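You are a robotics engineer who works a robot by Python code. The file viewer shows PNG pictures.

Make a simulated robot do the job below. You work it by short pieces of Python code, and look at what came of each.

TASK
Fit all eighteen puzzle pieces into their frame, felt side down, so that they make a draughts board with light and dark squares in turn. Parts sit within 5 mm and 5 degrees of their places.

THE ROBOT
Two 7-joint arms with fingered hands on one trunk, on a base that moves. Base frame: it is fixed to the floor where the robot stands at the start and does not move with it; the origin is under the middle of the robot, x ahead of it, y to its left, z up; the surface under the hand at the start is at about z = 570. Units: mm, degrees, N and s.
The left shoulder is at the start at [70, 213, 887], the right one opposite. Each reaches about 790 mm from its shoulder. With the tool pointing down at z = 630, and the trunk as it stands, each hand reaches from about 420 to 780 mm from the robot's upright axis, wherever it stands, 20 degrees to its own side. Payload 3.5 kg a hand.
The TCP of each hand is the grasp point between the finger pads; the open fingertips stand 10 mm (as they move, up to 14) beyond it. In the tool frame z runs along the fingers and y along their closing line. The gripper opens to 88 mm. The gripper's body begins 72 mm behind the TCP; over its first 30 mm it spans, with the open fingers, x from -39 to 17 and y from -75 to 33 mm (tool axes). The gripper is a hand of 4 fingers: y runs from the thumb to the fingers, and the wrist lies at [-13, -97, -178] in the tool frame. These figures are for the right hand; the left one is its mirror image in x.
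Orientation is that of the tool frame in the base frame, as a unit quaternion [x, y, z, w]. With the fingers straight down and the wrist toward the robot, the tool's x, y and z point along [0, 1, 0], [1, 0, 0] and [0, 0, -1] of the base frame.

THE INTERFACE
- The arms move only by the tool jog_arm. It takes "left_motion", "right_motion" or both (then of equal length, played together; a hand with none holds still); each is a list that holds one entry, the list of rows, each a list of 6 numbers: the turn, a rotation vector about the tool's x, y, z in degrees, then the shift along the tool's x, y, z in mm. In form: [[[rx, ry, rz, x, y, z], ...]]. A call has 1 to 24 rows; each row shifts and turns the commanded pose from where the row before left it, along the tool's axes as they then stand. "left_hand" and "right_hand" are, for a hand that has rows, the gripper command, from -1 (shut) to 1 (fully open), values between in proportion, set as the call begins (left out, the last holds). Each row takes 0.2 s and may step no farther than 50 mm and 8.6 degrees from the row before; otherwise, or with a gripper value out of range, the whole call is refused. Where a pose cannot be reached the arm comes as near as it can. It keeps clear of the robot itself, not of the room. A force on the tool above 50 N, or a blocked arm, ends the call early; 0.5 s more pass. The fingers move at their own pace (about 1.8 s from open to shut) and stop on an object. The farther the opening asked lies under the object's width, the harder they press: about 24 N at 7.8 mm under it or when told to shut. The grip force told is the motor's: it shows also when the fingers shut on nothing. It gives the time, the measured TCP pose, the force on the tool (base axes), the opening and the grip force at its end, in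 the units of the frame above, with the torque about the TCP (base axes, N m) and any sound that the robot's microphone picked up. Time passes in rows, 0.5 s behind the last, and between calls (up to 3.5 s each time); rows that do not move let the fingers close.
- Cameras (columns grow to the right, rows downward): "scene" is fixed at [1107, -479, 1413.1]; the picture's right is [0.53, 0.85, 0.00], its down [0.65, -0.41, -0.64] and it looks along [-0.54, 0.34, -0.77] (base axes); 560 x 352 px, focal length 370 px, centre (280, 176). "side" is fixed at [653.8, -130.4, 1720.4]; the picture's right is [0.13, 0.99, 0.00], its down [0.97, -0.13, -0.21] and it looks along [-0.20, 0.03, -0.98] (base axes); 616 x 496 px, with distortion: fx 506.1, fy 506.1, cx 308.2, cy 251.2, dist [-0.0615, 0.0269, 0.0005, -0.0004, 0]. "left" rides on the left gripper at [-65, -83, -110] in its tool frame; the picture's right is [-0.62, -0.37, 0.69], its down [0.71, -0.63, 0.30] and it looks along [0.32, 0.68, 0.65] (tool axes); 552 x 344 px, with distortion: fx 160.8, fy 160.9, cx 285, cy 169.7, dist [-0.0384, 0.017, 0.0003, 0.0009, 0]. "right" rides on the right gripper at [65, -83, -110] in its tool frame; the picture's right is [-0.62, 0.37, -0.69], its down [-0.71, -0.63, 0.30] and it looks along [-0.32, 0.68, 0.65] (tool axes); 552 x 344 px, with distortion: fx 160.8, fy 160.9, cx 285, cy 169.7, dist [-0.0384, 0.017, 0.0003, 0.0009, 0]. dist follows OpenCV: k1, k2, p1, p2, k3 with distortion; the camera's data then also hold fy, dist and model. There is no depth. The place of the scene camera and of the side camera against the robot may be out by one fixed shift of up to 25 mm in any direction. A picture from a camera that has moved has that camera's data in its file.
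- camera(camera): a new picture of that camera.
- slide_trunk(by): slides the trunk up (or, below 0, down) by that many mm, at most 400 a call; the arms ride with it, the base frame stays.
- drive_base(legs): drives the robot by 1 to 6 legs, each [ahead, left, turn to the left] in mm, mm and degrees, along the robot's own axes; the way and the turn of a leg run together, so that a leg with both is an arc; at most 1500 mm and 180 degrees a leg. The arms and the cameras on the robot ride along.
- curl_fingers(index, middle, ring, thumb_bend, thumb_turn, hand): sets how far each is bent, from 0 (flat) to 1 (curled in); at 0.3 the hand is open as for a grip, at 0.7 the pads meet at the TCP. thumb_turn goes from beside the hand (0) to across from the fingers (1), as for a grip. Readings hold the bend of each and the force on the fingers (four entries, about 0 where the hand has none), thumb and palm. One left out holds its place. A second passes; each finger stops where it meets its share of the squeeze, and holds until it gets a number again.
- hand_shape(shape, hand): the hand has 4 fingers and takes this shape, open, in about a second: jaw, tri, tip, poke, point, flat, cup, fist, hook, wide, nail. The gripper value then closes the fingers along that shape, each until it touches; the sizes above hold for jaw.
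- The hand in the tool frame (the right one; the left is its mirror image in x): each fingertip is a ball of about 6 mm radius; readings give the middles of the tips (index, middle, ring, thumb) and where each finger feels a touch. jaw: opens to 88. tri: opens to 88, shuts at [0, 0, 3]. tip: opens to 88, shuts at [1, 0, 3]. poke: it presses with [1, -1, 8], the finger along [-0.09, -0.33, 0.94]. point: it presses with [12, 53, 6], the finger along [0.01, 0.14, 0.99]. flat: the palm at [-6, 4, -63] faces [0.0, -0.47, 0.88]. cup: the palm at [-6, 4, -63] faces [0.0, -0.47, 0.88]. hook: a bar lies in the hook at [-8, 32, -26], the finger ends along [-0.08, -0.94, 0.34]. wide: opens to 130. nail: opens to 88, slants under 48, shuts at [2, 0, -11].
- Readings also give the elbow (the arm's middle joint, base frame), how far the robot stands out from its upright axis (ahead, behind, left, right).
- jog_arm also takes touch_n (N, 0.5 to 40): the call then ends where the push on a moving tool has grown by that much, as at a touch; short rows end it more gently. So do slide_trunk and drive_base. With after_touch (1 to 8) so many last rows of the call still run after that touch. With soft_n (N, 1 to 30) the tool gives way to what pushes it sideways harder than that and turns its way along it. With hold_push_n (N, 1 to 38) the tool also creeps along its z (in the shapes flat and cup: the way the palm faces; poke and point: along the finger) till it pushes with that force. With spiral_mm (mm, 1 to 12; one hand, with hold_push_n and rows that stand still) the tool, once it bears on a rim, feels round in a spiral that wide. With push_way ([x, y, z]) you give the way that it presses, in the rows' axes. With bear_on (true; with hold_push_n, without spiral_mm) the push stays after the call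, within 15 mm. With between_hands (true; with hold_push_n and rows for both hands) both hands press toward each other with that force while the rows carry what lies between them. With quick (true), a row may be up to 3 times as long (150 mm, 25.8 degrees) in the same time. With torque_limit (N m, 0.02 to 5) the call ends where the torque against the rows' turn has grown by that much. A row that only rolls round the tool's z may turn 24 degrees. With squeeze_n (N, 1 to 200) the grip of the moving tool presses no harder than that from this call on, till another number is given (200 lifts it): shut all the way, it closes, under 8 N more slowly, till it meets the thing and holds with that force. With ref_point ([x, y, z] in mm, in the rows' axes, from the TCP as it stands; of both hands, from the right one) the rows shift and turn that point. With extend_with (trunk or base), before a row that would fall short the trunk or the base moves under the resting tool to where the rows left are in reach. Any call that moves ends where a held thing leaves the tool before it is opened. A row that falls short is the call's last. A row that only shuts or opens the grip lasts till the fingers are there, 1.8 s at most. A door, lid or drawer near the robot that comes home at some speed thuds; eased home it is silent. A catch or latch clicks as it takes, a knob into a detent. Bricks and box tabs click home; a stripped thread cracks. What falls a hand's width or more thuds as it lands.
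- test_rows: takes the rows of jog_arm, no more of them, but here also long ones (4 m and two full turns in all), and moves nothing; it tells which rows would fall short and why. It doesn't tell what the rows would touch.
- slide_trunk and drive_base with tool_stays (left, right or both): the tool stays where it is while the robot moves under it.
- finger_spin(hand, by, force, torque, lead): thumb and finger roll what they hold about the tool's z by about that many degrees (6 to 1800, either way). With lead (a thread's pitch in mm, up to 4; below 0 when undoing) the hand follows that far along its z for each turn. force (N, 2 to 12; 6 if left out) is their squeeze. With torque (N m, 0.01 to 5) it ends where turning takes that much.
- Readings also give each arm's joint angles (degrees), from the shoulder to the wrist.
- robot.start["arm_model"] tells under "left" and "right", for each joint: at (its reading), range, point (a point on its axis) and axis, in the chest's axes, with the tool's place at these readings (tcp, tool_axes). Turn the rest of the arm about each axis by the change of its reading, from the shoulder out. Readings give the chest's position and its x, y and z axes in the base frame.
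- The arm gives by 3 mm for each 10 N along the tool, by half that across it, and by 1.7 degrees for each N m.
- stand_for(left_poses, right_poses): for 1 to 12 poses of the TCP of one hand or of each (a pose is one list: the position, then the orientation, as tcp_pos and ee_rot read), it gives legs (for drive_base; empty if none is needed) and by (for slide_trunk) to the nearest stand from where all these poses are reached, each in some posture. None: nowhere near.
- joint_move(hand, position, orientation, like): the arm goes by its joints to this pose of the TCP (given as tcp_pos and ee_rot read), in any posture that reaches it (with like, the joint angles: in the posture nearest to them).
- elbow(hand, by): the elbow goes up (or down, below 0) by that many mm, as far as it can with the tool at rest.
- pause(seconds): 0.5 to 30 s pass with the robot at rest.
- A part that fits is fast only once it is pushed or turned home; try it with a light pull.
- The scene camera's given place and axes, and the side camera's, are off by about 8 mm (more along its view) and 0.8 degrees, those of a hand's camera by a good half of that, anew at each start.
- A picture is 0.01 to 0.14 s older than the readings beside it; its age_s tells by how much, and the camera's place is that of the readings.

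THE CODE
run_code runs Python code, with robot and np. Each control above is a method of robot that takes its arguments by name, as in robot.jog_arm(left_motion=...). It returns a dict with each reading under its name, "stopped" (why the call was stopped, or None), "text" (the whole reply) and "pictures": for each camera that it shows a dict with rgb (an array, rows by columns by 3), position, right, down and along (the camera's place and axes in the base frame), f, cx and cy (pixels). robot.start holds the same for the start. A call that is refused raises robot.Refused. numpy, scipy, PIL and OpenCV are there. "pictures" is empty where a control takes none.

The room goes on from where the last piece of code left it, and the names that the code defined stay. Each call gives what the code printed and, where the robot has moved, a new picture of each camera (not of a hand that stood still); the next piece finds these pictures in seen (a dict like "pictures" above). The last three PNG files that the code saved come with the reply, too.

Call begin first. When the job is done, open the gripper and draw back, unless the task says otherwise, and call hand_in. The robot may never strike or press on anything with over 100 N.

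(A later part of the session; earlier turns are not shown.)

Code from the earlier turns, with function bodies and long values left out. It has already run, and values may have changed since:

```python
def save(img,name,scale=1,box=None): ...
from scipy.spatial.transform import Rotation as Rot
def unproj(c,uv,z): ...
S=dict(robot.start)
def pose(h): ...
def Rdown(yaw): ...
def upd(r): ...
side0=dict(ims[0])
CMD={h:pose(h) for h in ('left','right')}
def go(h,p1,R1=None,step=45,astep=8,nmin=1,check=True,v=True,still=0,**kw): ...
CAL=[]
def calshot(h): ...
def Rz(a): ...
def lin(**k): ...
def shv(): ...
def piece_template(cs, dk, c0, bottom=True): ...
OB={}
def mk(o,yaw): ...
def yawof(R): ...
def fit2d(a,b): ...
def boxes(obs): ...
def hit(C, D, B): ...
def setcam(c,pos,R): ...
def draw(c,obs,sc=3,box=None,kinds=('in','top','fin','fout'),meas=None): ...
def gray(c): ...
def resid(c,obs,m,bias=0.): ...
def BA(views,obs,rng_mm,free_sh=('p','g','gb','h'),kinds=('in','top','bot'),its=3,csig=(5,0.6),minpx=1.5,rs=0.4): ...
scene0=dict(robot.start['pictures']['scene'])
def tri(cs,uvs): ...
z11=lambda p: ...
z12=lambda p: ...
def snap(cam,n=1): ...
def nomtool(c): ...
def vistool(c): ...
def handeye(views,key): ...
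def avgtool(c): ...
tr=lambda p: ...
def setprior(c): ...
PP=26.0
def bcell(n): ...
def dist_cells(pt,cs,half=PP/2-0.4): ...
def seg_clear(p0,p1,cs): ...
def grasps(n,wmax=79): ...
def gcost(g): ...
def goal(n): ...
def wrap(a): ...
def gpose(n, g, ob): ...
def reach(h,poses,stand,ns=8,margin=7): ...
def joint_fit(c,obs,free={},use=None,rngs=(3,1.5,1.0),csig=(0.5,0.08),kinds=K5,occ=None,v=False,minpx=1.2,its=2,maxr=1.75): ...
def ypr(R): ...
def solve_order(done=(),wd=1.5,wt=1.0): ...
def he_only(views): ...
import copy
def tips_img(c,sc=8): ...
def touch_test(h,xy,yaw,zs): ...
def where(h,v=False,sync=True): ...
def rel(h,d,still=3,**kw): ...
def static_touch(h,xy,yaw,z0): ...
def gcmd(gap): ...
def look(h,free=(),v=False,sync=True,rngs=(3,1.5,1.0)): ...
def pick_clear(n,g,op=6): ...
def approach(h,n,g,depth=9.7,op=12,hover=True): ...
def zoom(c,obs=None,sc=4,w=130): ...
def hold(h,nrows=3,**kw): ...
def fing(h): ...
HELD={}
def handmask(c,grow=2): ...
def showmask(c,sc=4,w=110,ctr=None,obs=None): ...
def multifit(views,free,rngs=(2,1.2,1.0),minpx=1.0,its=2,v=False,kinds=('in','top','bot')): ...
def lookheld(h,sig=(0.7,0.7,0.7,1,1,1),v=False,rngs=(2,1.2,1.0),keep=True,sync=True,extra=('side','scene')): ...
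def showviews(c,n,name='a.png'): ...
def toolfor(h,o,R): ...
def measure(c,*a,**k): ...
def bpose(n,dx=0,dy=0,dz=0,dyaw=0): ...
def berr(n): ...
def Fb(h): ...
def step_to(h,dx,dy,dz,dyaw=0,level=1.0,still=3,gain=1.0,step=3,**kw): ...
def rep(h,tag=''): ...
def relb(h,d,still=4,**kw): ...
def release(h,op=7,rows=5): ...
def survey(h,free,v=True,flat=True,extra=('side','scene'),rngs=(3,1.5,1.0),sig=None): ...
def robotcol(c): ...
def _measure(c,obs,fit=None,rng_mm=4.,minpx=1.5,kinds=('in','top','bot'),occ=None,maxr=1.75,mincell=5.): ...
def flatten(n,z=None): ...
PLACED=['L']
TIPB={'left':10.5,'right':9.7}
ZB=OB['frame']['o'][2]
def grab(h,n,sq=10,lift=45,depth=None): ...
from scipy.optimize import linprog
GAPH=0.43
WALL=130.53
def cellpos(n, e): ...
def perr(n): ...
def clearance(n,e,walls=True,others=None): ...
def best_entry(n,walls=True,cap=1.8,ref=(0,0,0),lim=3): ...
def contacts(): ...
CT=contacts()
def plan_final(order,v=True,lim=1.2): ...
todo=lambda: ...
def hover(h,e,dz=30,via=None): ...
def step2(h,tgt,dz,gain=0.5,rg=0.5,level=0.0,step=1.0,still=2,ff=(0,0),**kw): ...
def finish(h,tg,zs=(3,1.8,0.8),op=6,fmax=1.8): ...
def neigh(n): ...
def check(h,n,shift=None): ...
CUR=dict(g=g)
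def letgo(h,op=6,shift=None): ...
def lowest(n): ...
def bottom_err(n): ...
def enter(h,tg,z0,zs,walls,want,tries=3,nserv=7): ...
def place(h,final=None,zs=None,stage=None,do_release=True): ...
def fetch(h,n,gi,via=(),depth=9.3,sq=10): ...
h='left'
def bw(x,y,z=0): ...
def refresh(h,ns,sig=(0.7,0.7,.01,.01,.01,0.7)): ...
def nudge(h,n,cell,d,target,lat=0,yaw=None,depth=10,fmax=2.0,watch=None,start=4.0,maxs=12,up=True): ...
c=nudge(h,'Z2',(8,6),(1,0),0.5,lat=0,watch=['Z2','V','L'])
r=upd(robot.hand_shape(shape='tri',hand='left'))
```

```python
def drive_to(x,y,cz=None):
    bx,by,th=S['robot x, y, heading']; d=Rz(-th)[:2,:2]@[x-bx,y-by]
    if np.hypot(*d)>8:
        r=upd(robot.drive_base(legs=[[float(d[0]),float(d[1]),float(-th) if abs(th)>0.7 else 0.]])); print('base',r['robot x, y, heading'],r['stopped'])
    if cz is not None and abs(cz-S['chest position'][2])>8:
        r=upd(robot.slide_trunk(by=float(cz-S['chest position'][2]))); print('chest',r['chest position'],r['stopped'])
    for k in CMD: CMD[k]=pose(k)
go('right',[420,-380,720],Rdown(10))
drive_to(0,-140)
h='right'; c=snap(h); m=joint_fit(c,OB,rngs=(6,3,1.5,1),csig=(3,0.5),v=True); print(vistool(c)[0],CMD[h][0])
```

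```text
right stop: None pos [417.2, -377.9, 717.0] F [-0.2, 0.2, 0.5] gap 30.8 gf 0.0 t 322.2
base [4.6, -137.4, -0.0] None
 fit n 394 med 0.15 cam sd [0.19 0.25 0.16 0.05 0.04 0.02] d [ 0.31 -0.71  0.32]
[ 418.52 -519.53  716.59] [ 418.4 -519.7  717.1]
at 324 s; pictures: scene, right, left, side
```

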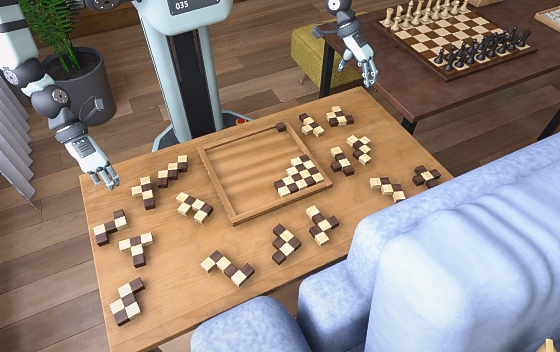

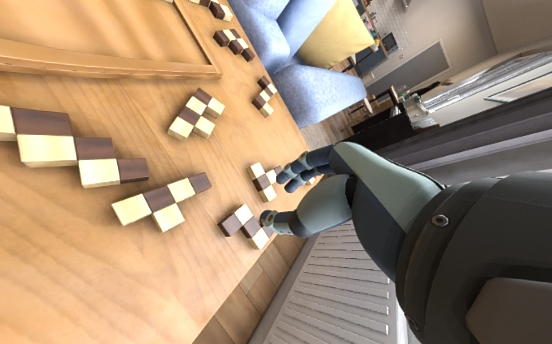

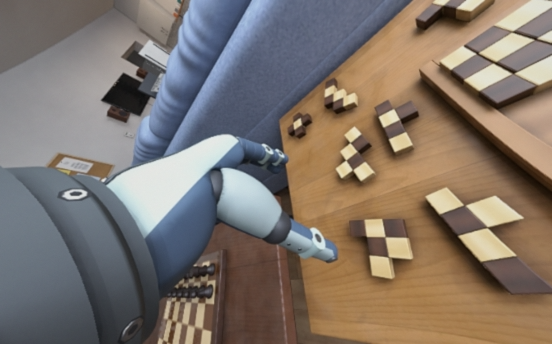

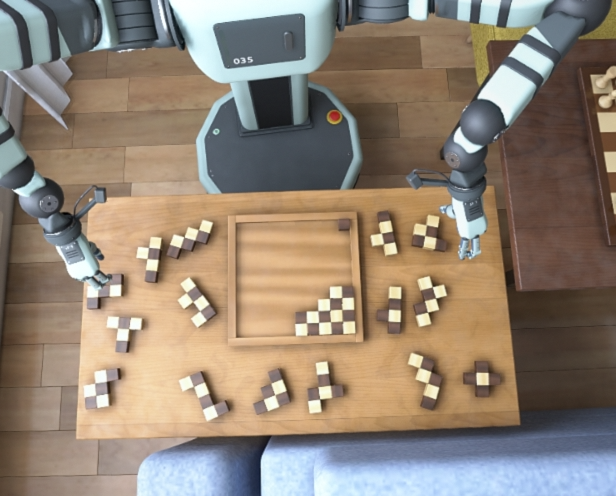

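```python
def plan_final(order,v=True,lim=0.8):
    k=len(order); NV=k*12; iF=lambda i,ax:12*i+ax; iE=lambda i,ax:12*i+2+ax; iT=lambda i,ax,s:12*i+4+ax*3+s; iA=lambda i,ax:12*i+10+ax
    A=[];b=[]
    def disp(m,ax,pt):
        if m in('wall','#'): return 0.
        e=perr(m); r=pt-bcell(m).mean(0); return e[ax]+np.radians(e[2])*(-r[1] if ax==0 else r[0])
    for A_,B_,ax,pt in CT:
        g0=(WALL-130+GAPH) if 'wall' in(A_,B_) else 2*GAPH
        ia=order.index(A_) if A_ in order else -1; ib=order.index(B_) if B_ in order else -1
        if ia<0 and ib<0: continue
        late,early,sg=(ib,A_,1) if ib>ia else (ia,B_,-1); ie=min(ia,ib)
        for kind in 'FE':
            row=np.zeros(NV); row[(iF if kind=='F' else iE)(late,ax)]=-sg; rhs=g0
            if ie>=0: row[iF(ie,ax)]=sg
            else: rhs-=sg*disp(early,ax,pt)
            if kind=='E':
                for s_ in range(3): row[iT(late,ax,s_)]=1
            else:
                row[iT(late,ax,0)]=0.2
                if ie<0 and early not in('wall','#'): rhs=max(rhs,0.4)   # placed pieces can be pushed back to their places
            A.append(row); b.append(rhs)
    cvec=np.zeros(NV); bd=[(None,None)]*NV
    for i in range(k):
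        for ax in (0,1):
            for sg in (1,-1):
                row=np.zeros(NV); row[iF(i,ax)]=sg; row[iA(i,ax)]=-1; A.append(row); b.append(0)
            cvec[iA(i,ax)]=0.25; bd[iF(i,ax)]=(-lim,lim); bd[iE(i,ax)]=(-3,3)
            for s_,(lo,hi,w) in enumerate(((-3,0.7,6),(0,0.4,2),(0,0.5,0.6))): cvec[iT(i,ax,s_)]=-w; bd[iT(i,ax,s_)]=(lo,hi)
    r=linprog(cvec,A_ub=np.array(A),b_ub=b,bounds=bd); x=r.x.reshape(k,12)
    if v: print(' | '.join('%s (%.1f,%.1f) t %.1f %.1f'%(order[i],*x[i,:2],x[i,4:7].sum(),x[i,7:10].sum()) for i in range(k)))
    return {order[i]:x[i,:2] for i in range(k)}
def finish(h,tg,zs=(3.2,2.0,1.0),fmax=1.8,soft=4):
    n=HELD[h][0]; zl=zs[-1]
    for j,dz in enumerate(zs):
        step2(h,tg,dz,gain=0.6,rg=0.5); c=rep(h,str(dz)); hitz=Fb(h)[2]>fmax
        if hitz:
            rel(h,[0,0,0.9],still=2); c=rep(h,'off'); zl=berr(n)[2]+0.1
        if soft and (j==len(zs)-2 or (hitz and j<len(zs)-2)): hold(h,4,squeeze_n=soft); c=rep(h,'soft')
        if hitz: break
    for i in range(4):
        e=berr(n)
        if np.abs(e[:2]-tg[:2]).max()<0.35 and abs(e[5]-tg[2])<0.35: break
        if np.hypot(*Fb(h)[:2])>2.2: break
        step2(h,tg,zl,gain=0.7,rg=0.7 if abs(e[5]-tg[2])>0.25 else 0); c=rep(h,'fine')
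        if Fb(h)[2]>fmax: zl+=0.6
    return c
def letgo(h,op=6,shift=None):
    n=HELD[h][0]; w=CUR['g']['w']
    for i in range(2):
        if Fb(h)[2]>1.5: rel(h,[0,0,0.8],still=2)
    r=hold(h,6,**{h+'_hand':gcmd(w+op)}); fing(h); del HELD[h]
    flatten(n)
    if n not in PLACED: PLACED.append(n)
    rel(h,[0,0,12],step=3,still=0); rel(h,[0,0,28],step=14,still=2)
    if shift is None: shift=(-35 if h=='right' else 35,-25,0)
    try: return check(h,n,shift)
    except RuntimeError: return check(h,n)
plan_final(todo())
n='Z1'; c=fetch(h,n,2,via=[([440,-540,670],50)]); showviews(c,n)
```

```text
Z1 (0.1,-0.0) t 1.6 1.6 | Q (0.8,-0.0) t 1.6 1.6 | R (-0.0,-0.0) t 1.3 1.6 | T (0.3,-0.0) t 1.6 1.6 | Y1 (-0.0,0.1) t 1.1 1.6 | K (-0.4,0.1) t 1.1 1.6 | W (-0.4,0.8) t 1.6 0.9 | S (-0.4,0.1) t 1.6 1.6 | F (-0.0,-0.0) t 0.9 0.7 | A (0.1,0.7) t 1.1 1.6 | Y3 (-0.4,-0.0) t 1.6 1.3 | X (-0.4,-0.0) t 1.6 1.6 | Y2 (-0.4,-0.0) t 1.1 0.9 | H (-0.0,-0.0) t 1.1 1.2 | M (-0.0,-0.0) t 0.9 0.9
clear (np.float64(34.6), 'Y1')
above err [ 0.5  -0.16 -1.16] 0.09 gap 87.1
at err [-0.51 -0.24 -0.14] [ 0.01 -0.2   0.18] [0.0, 0.0, 0.0, 0.0, 0.0, 0.1]
  gap 77.4 gf 10.0 ff [2.5, 5.8, 0.0, 0.0, 8.3, 0.1] tips [[6.4, 44.1, 3.9], [-6.8, 42.4, 3.1], [-0.2, -43.0, 3.2]] F [-1.0, 0.7, 0.9]
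  lifted dh [ 0.16  0.06 -0.35  0.14 -0.16  0.12] in hand [-1.16 -0.19  0.92] None
  gap 76.2 gf 10.1 ff [2.4, 5.2, 0.1, 0.0, 7.7, 0.0] tips [[6.9, 43.0, 4.6], [-6.8, 42.4, 3.1], [-0.2, -43.0, 3.2]] F [0.2, -0.1, -0.5]
[100.9, 46.7, -6.6, 59.6, -48.1, -54.3, -96.0]
at 336 s; pictures: scene, right, side, a.png
```

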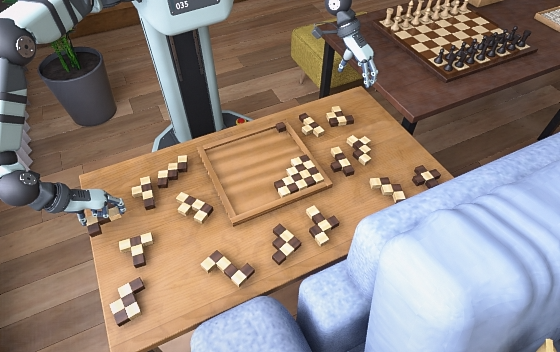

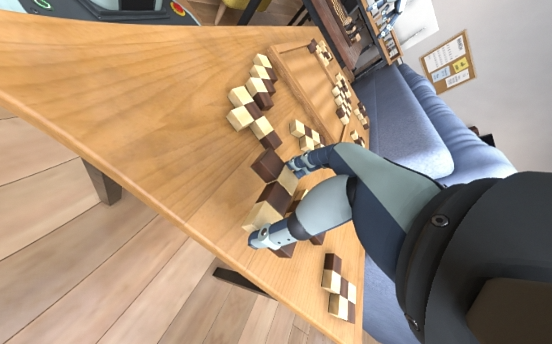

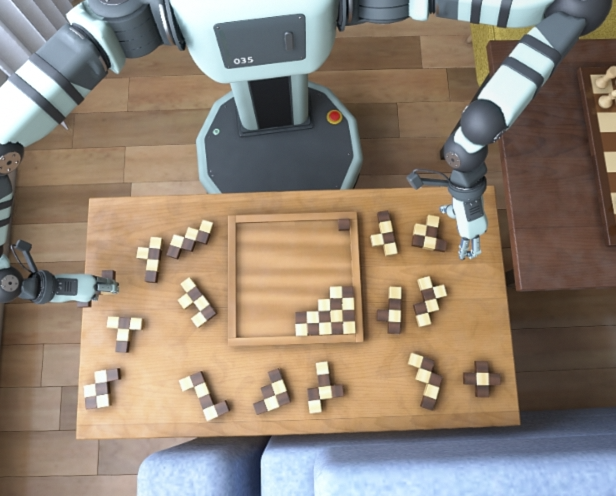

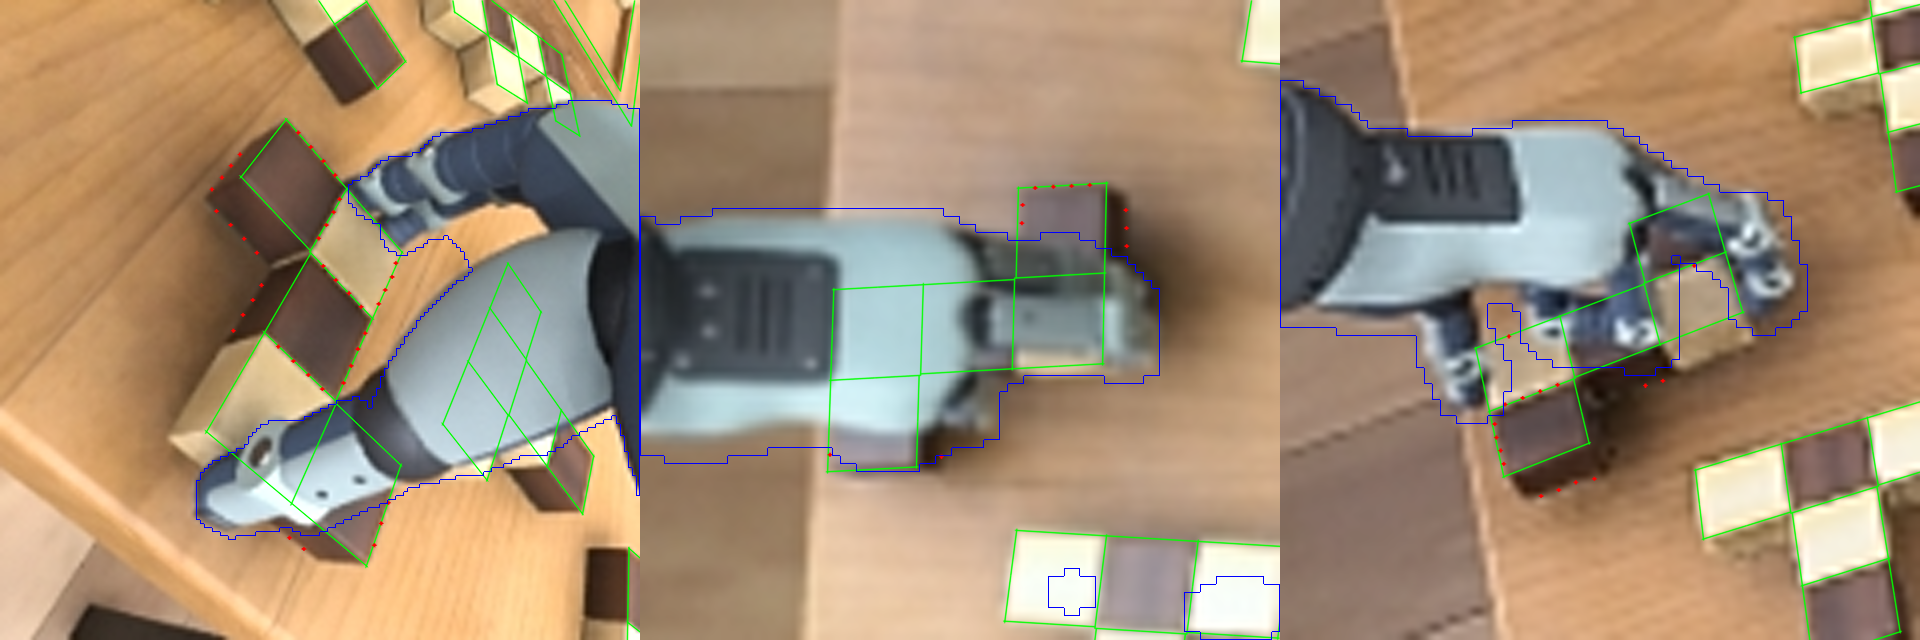

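```python
e2,c2=best_entry(n,True)
c=hover(h,e2,25,via=[([470,-300,660],85)])
ok=place(h,final=np.array([0.4,0.3,0])); print(ok); showviews(CUR['c'],n)
```

```text
carried dh [ 0.11 -0.82 -0.46 -0.94 -0.89 -0.92] [105.7, -12.6, 18.5, 76.2, -20.3, -14.0, -60.7]
hover e [-1.01 -1.63 23.55 -0.13 -0.56  0.75] dh [ 0.35 -0.35 -0.53  0.05 -0.5   0.97] F [ 0.1 -0.3 -0.6] [2.4 5.2 7.4]
final [0.4 0.3 0. ] entry [-1.53  0.04 -0.  ] 1.8 with walls [-1.53 -0.84 -0.  ] 1.8 stage False drop []
 e [-1.36 -0.21 21.78  0.11 -0.37  0.28] dh [-0.15  0.22  0.27  0.05 -0.26  0.02] F [-0.   0.3 -0.3] [2.7 5.1 8. ]
 servo e [-1.55 -1.26 19.41  0.15 -0.29 -0.43] dh [-0.24 -0.07  0.06  0.09  0.01 -0.21] F [-0.2 -0.2  0.3] [2.9 5.1 7.9]
  clearance now 1.64
 down16.8 e [-1.99 -0.91 16.74  0.05 -0.28 -0.64] dh [-0.2  -0.09  0.13 -0.1  -0.   -0.24] F [ 0.3 -0.2  0. ] [3.  5.  7.8]
 down14.8 e [-2.44 -0.54 14.55  0.09 -0.37 -0.67] dh [ 0.02  0.03 -0.03  0.04 -0.07  0.01] F [ 0.1 -0.4 -0.7] [2.8 5.  8. ]
 down e [-0.95 -1.16 10.75  0.11 -0.27 -0.64] dh [-0.01 -0.01 -0.    0.06  0.06 -0.02] F [0.2 0.9 0.3] [2.9 5.1 7.9]
 down e [-1.48 -1.54  6.17  0.2  -0.18 -0.02] dh [-0.   -0.03  0.08  0.13  0.02  0.13] F [-0.  -0.6 -0.3] [2.9 5.2 7.9]
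3.2 e [-0.32  0.3   3.46  0.1  -0.2  -0.11] dh [-0.04 -0.03  0.02 -0.08  0.   -0.09] F [-0.1 -0.5 -0.3] [2.9 5.2 7.9]
2.0 e [-0.11  0.24  2.39  0.2  -0.26 -0.04] dh [ 0.04  0.02 -0.01  0.06  0.    0.12] F [-0.1  0.3 -0.2] [2.7 5.1 7.8]
soft e [ 0.16  0.29  2.74 -0.27 -0.81 -0.1 ] dh [ 0.28  0.    0.34 -0.52 -0.5  -0.06] F [ 0.3  0.1 -0.7] [0.4 2.4 2.8]
1.0 e [ 0.94  0.18  0.43 -0.2  -0.79 -0.05] dh [ 0.09 -0.08  0.09  0.07 -0.07  0.  ] F [ 1.2 -0.4 -0.4] [0.4 2.9 2.9]
fine e [ 0.41  0.47  1.65 -0.13 -1.07  0.14] dh [-0.06 -0.01  0.07  0.08 -0.28  0.2 ] F [-0.8  0.5 -1.2] [0.4 2.5 2.8]
  gap 81.3 gf 0.0 ff [0.0, 0.0, 0.0, 0.0, 0.0, 0.0] tips [[7.2, 44.8, 4.0], [-7.5, 47.2, 4.9], [0.7, -48.6, 1.9]] F [-0.2, 0.4, -0.9]
  6dof Z1 [ 0.29  0.05 -0.29  0.04 -0.14 -0.19]
   L [ 0.24  0.54 -0.04] Z2 [0.5  0.03 0.6 ] Z1 [ 0.28 -0.11 -0.19]
True
at 358 s; pictures: scene, right, side, a.png
```

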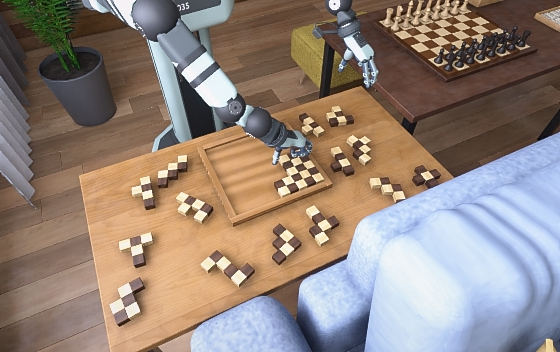

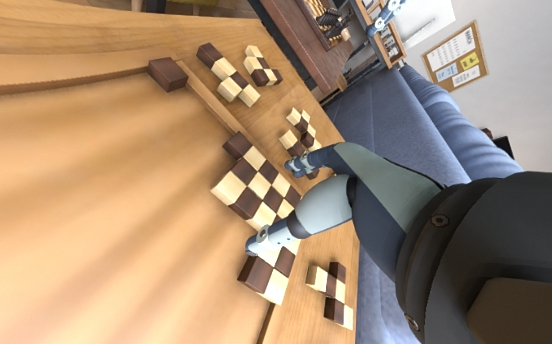

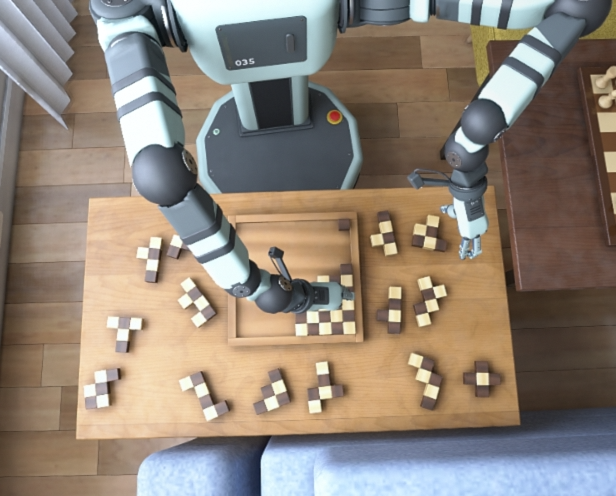

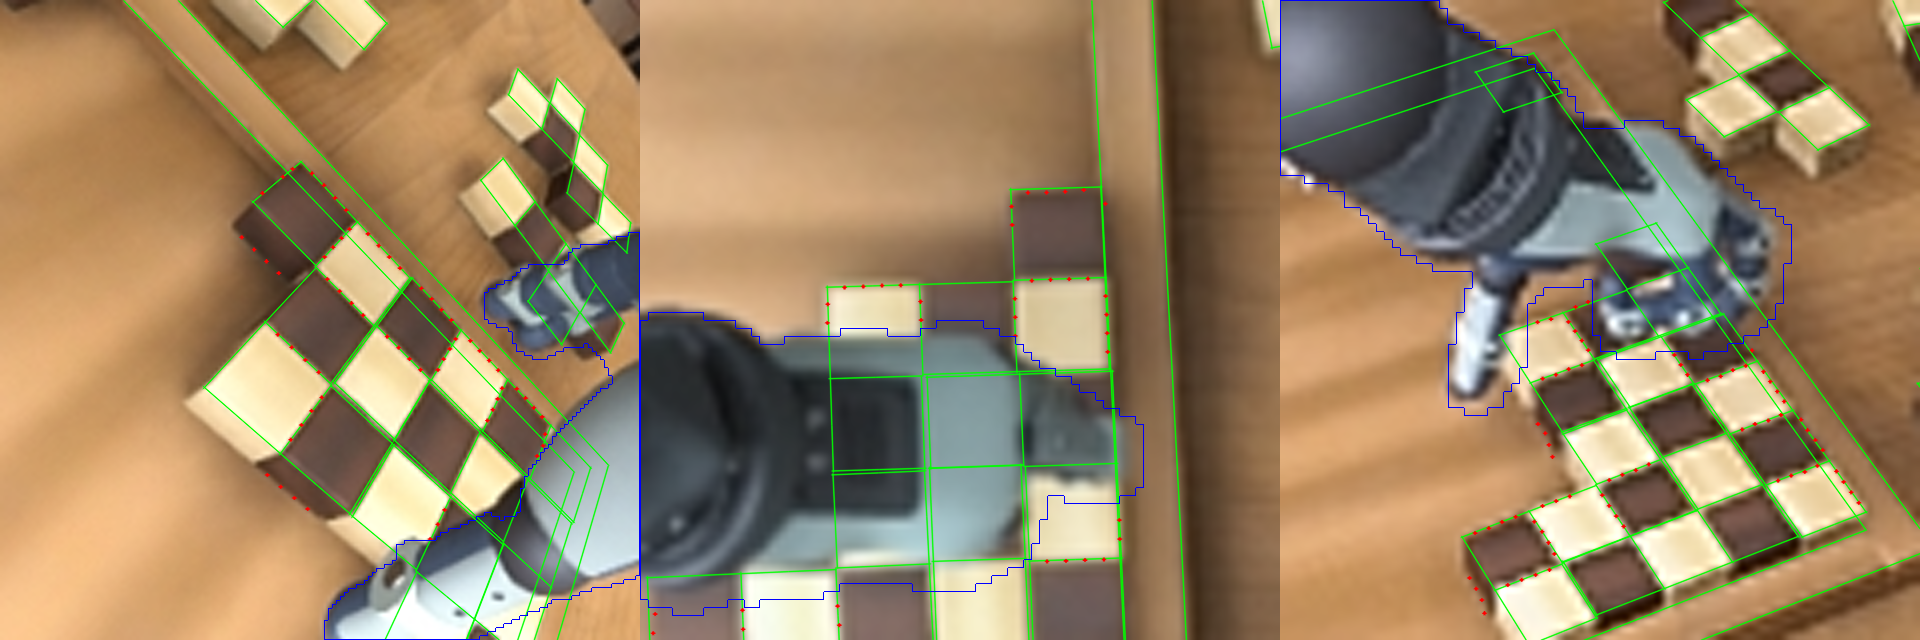

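```python
go('right',[480,-300,740],Rdown(30),v=False); go('right',[480,-450,750],Rdown(-30),v=False)
go('left',[420,200,800],Rdown(15),v=False)
drive_to(90,-140,930)
n='Q'; c=fetch(h,n,0,via=[([620,-560,670],-60)]); showviews(c,n)
```

```text
base [85.8, -141.6, -0.2] None
chest [89.6, -141.0, 934.3] None
clear (np.float64(67.9), 'T')
above err [-2.53 -0.01  0.39] -0.11 gap 64.1
at err [ 0.01  0.8  -0.12] [0.11 0.03 0.08] [0.1, 0.1, 0.1, 0.1, 0.0, 0.1]
  gap 45.1 gf 9.9 ff [4.6, 4.9, 0.1, 0.1, 9.4, 0.1] tips [[6.9, 25.9, 3.1], [-8.3, 26.4, 3.5], [0.1, -32.4, 1.8]] F [-0.3, 1.1, -0.4]
  lifted dh [-0.28 -0.03 -0.41  0.15  0.48 -0.1 ] in hand [-0.61 -8.35  0.48] None
  gap 45.1 gf 10.4 ff [4.7, 4.9, 0.0, 0.0, 9.4, 0.0] tips [[6.9, 25.9, 3.1], [-8.3, 26.4, 3.5], [0.1, -32.4, 1.8]] F [0.4, -0.6, 0.7]
[107.4, 12.0, -0.9, 63.0, 43.9, -26.0, 50.5]
at 380 s; pictures: scene, right, left, side, a.png
```

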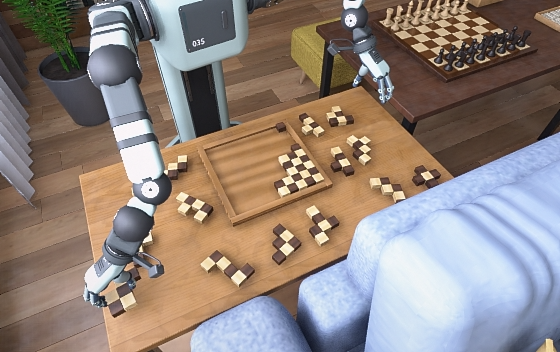

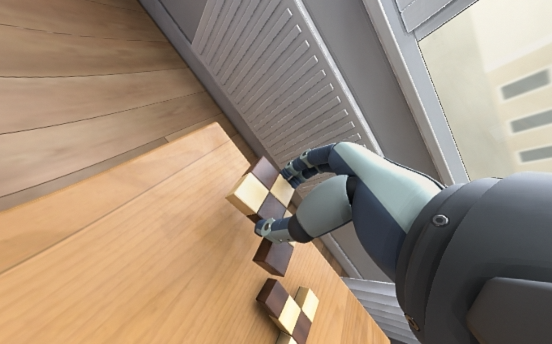

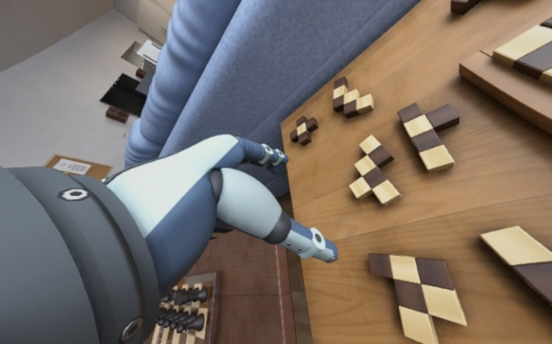

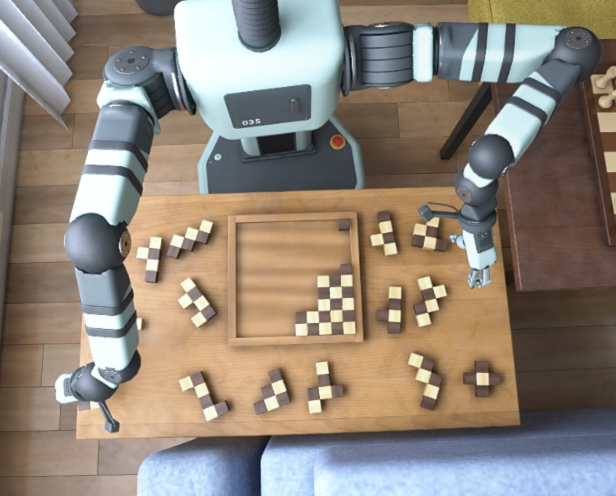

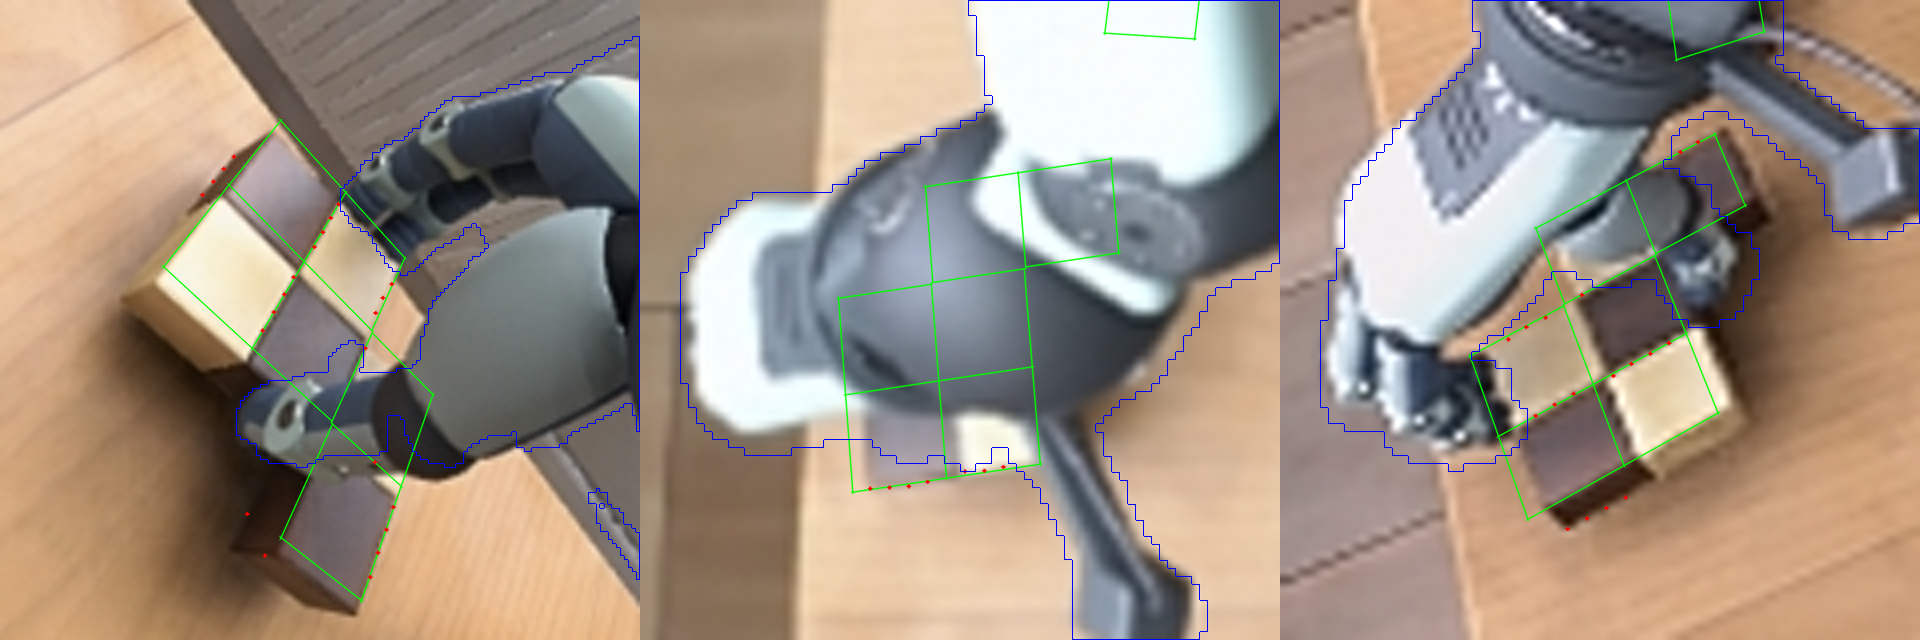

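```python
def score(views,n):
    s=0
    for c in views:
        m=measure(c,OB,[n],1.0,1.0,('in','top','bot'))
        if m is not None: r=resid(c,OB,m)[0]; s+=(m['w']*np.exp(-(r/0.45)**2)).sum()
    return s
def relock(h,v=True,wide=False):
    n,t,Rr=HELD[h]; c=snap(h); p,R=vistool(c); OB[n]=dict(o=p+R@t,R=R@Rr)
    joint_fit(c,OB,use=[k for k in OB if k!=n]); p,R=vistool(c); vs=[c,snap('side'),snap('scene')]; res=[]
    starts=[(0,dy,0) for dy in (0,-2.5,-5,2.5)]+([(0,dy,a) for dy in (0,-3) for a in (-4,4)] if wide else [])
    for dx,dy,a in starts:
        OB[n]=dict(o=p+R@(t+[dx,dy,0]),R=Rz(a)@R@Rr)
        multifit(vs,{n:(2,2,1.2,2.5,2.5,2.5)},rngs=(3,2,1.2,1),minpx=1.2); res.append((score(vs,n),copy.deepcopy(OB[n])))
    k=int(np.argmax([r[0] for r in res])); OB[n]=res[k][1]; multifit(vs,{n:(.5,.5,.5,1,1,1)},rngs=(1,)); c['views']=vs
    t2,R2=R.T@(OB[n]['o']-p),R.T@OB[n]['R']; c['dh']=np.r_[t2-t,np.degrees(Rot.from_matrix(R2@Rr.T).as_rotvec())]
    HELD[h]=(n,t2,R2); CMD[h]=(p.copy(),R.copy())
    if v: print('  relock',np.array([r[0] for r in res]).round(1),'d(tool)',c['dh'],'in hand',t2,'tilt',ypr(OB[n]['R'])[1:])
    return c
def grab(h,n,sq=10,lift=45):
    r=hold(h,8,**{h+'_hand':-1,'squeeze_n':sq}); r=hold(h,4); fing(h)
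    pt,R=CMD[h]; HELD[h]=(n,R.T@(OB[n]['o']-pt),R.T@OB[n]['R'])
    r=rel(h,[0,0,8],step=2,still=2); c=relock(h)
    r=rel(h,[0,0,lift-8],step=12,still=1); fing(h)
    return c
def hover(h,e,dz=30,via=None):
    n=HELD[h][0]; pt,Rt_=toolfor(h,*bpose(n,e[0],e[1],dz+20,e[2]))
    for p_,yw in (via or []): go(h,p_,Rdown(yw),step=35,astep=7,v=False)
    go(h,pt,Rt_,step=35,astep=7,still=1,v=False); c=relock(h); print(S[h+'_joint angles'])
    step_to(h,e[0],e[1],dz,e[2],step=6); return rep(h,'hover')
c=relock(h); showviews(c,n)
e2,c2=best_entry(n,True)
c=hover(h,e2,25,via=[([600,-450,670],-20),([530,-280,670],45)]); showviews(c,n,'b.png')
```

```text
relock [34.9 34.9 34.9 17. ] d(tool) [ 0.23 -3.7  -0.4  -0.64 -0.08 -0.76] in hand [ -0.39 -12.05   0.08] tilt [ 0.58 -0.48]
  relock [35.5 35.5 35.5 35.5] d(tool) [-0.15 -0.21  0.82  0.54  0.29  0.62] in hand [ -0.54 -12.26   0.9 ] tilt [ 0.44 -0.81]
[125.1, -11.9, 34.9, 112.0, -8.5, 5.3, -56.5]
hover e [-1.1  -1.32 23.73  0.09 -0.05 -0.08] dh [ 0.01 -0.01  0.02  0.07 -0.08  0.01] F [ 0.3 -0.5 -0.7] [4.6 4.6 9.2]
at 389 s; pictures: scene, right, side, a.png, b.png
```

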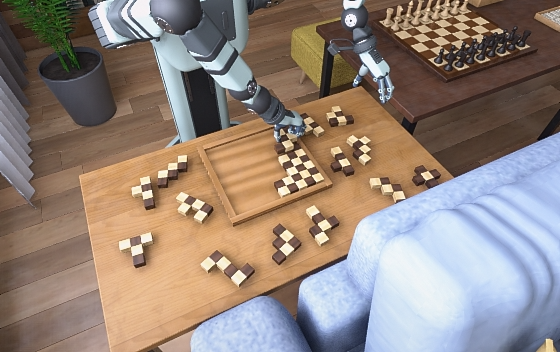

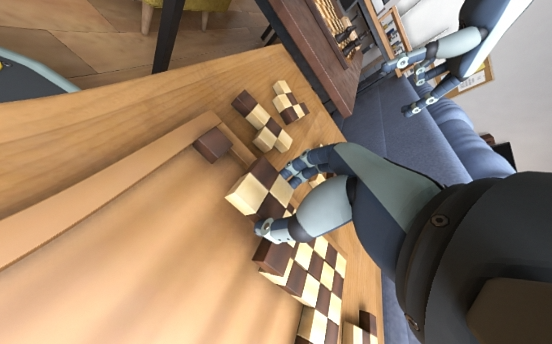

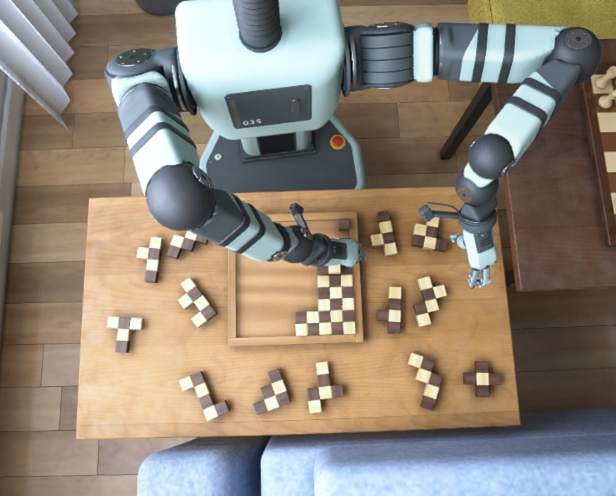

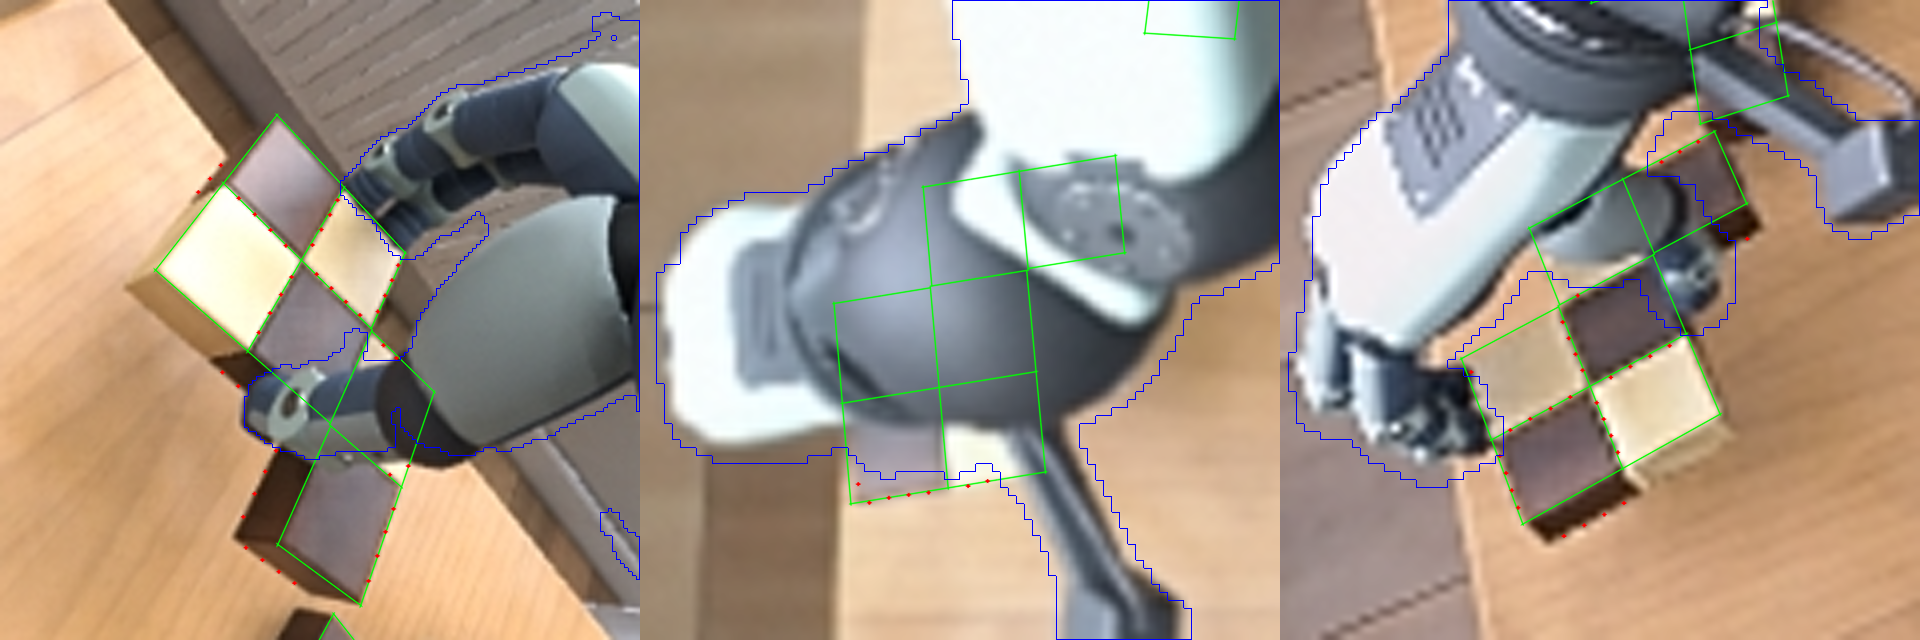

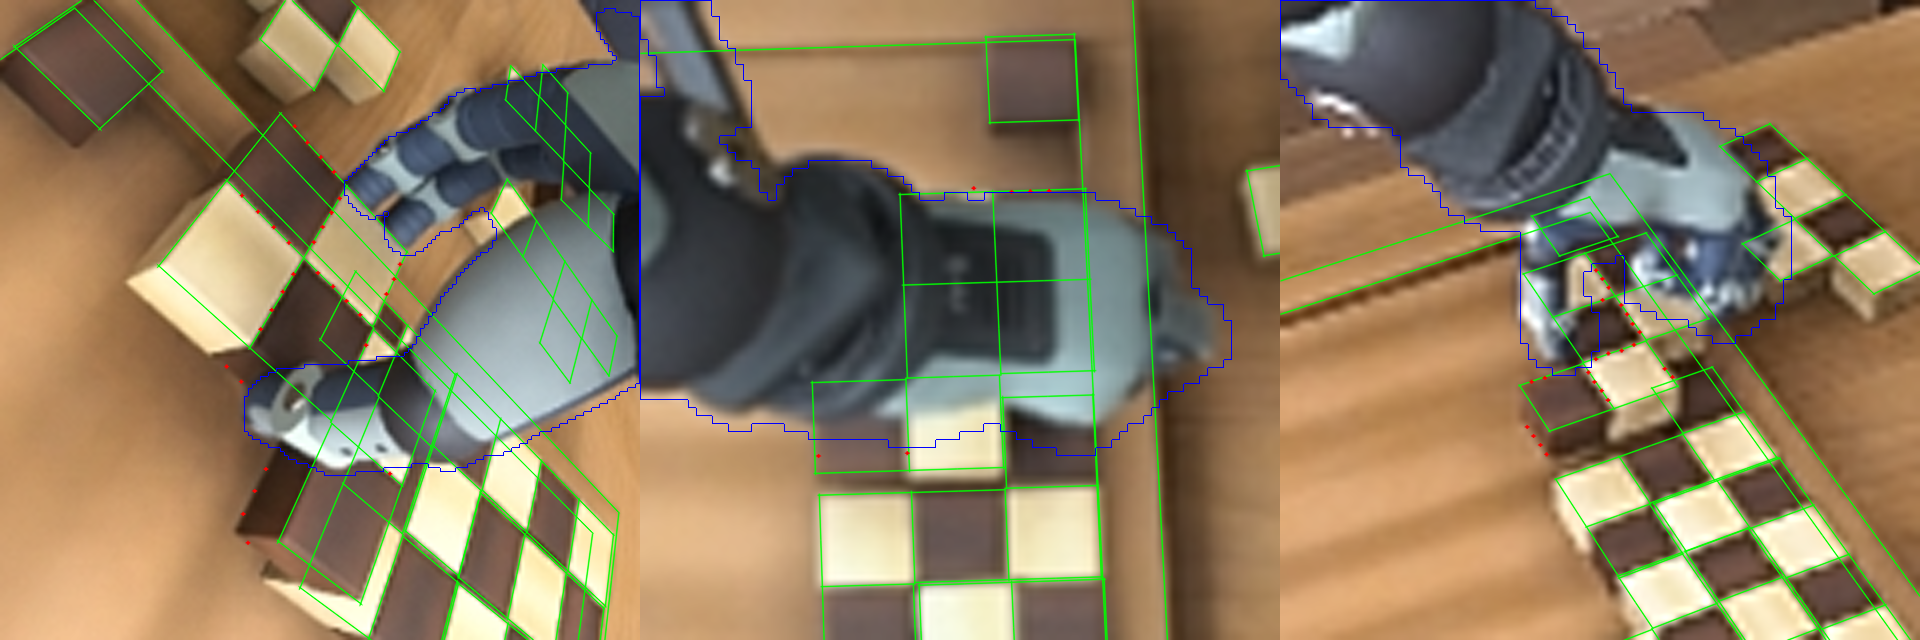

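```python
def letgo(h,op=None,shift=None):
    n=HELD[h][0]; g=CUR['g']; w=g['w']
    if op is None: op=7+2*abs(HELD[h][1][1]-g['lon'])
    for i in range(2):
        if Fb(h)[2]>1.5: rel(h,[0,0,0.8],still=2)
    r=hold(h,6,**{h+'_hand':gcmd(w+op)}); fing(h); del HELD[h]
    flatten(n)
    if n not in PLACED: PLACED.append(n)
    rel(h,[0,0,12],step=3,still=0); rel(h,[0,0,28],step=14,still=2)
    if shift is None: shift=(-35 if h=='right' else 35,-25,0)
    try: return check(h,n,shift)
    except RuntimeError: return check(h,n)
ok=place(h,final=np.array([0.7,0.2,0])); print(ok); showviews(CUR['c'],n)
```

```text
final [0.7 0.2 0. ] entry [-0.79 -1.01 -0.  ] 1.8 with walls [-0.79 -1.03  0.  ] 1.8 stage False drop []
 e [-0.35 -0.68 21.53  0.2  -0.05 -0.01] dh [ 0.02  0.06 -0.06  0.07 -0.03  0.05] F [ 0.1 -0.3 -0.5] [4.6 4.5 9.1]
 servo e [-0.94 -1.14 18.55  0.25 -0.12 -0.04] dh [-0.02 -0.01  0.05  0.07 -0.1  -0.03] F [-0.1  0.3 -0.1] [4.6 4.6 9.2]
  clearance now 1.88
 down16.8 e [-1.16 -1.22 17.25  0.23 -0.13 -0.08] dh [-0.06 -0.07  0.09 -0.01 -0.   -0.04] F [ 0.7 -0.8 -0.7] [4.6 4.4 9.1]
 down14.8 e [-1.23 -1.31 13.49  0.23 -0.13 -0.04] dh [ 0.03  0.05 -0.02 -0.02 -0.03  0.02] F [0.2 1.1 0.4] [4.5 4.5 9.1]
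 down e [-0.6  -0.71 11.14  0.26 -0.28  0.12] dh [ 0.09 -0.07  0.04  0.03 -0.14  0.17] F [ 0.6  0.1 -1. ] [4.4 4.8 9.1]
 down e [ 0.19 -1.08  5.83  0.43 -0.35  0.35] dh [ 0.18 -0.08 -0.14  0.15 -0.05  0.24] F [-0.2 -0.1 -0.9] [4.5 4.3 8.8]
3.2 e [-1.08 -0.58  3.28  0.62 -0.34  0.39] dh [-0.02 -0.03 -0.    0.2  -0.03  0.05] F [-0.7 -0.3 -0.1] [4.6 4.4 8.9]
2.0 e [ 0.66  0.09  1.95  0.73 -0.34  0.5 ] dh [-0.    0.03  0.01  0.11  0.01  0.11] F [ 0.7  0.1 -0.7] [4.5 4.4 8.8]
soft e [ 0.2   0.01  2.    0.98  1.15 -0.51] dh [-0.52 -0.09 -0.18  0.37  1.47 -0.98] F [ 0.2 -0.7  0.1] [2.  2.1 4. ]
1.0 e [ 0.31 -0.2   1.17  0.97  1.16 -0.39] dh [-0.07 -0.06  0.12 -0.05  0.04  0.11] F [ 1.2  0.1 -1.3] [2.  1.9 3.9]
fine e [1.38 0.33 0.83 0.75 1.04 0.7 ] dh [ 0.25  0.01  0.1  -0.15 -0.17  0.63] F [-1.  -0.5  0. ] [2.  2.  3.8]
fine e [0.84 0.56 1.2  0.6  1.45 0.4 ] dh [ 0.13  0.08 -0.1   0.01  0.28  0.15] F [-0.1  0.2 -0.8] [2.1 1.7 3.8]
fine e [ 0.77  0.6   1.25  0.63  1.71 -0.02] dh [0.02 0.04 0.04 0.01 0.29 0.11] F [-0.1  0.3 -0.6] [2.1 1.7 3.9]
fine e [0.86 0.5  1.2  0.54 1.81 0.06] dh [-0.    0.04 -0.02 -0.07  0.12  0.07] F [ 0.2 -0.2 -0.6] [2.1 1.8 3.9]
  gap 65.6 gf 0.1 ff [0.0, 0.1, 0.0, 0.0, 0.0, 0.1] tips [[6.9, 38.5, 3.2], [-7.2, 38.4, 3.3], [0.9, -38.7, 3.7]] F [-0.5, 0.0, 0.0]
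  6dof Q [ 0.64  0.43 -0.27  0.27  0.36 -0.16]
   Z1 [0.91 0.22 0.61] Q [ 0.62  0.31 -0.34]
True
at 407 s; pictures: scene, right, side, a.png
```

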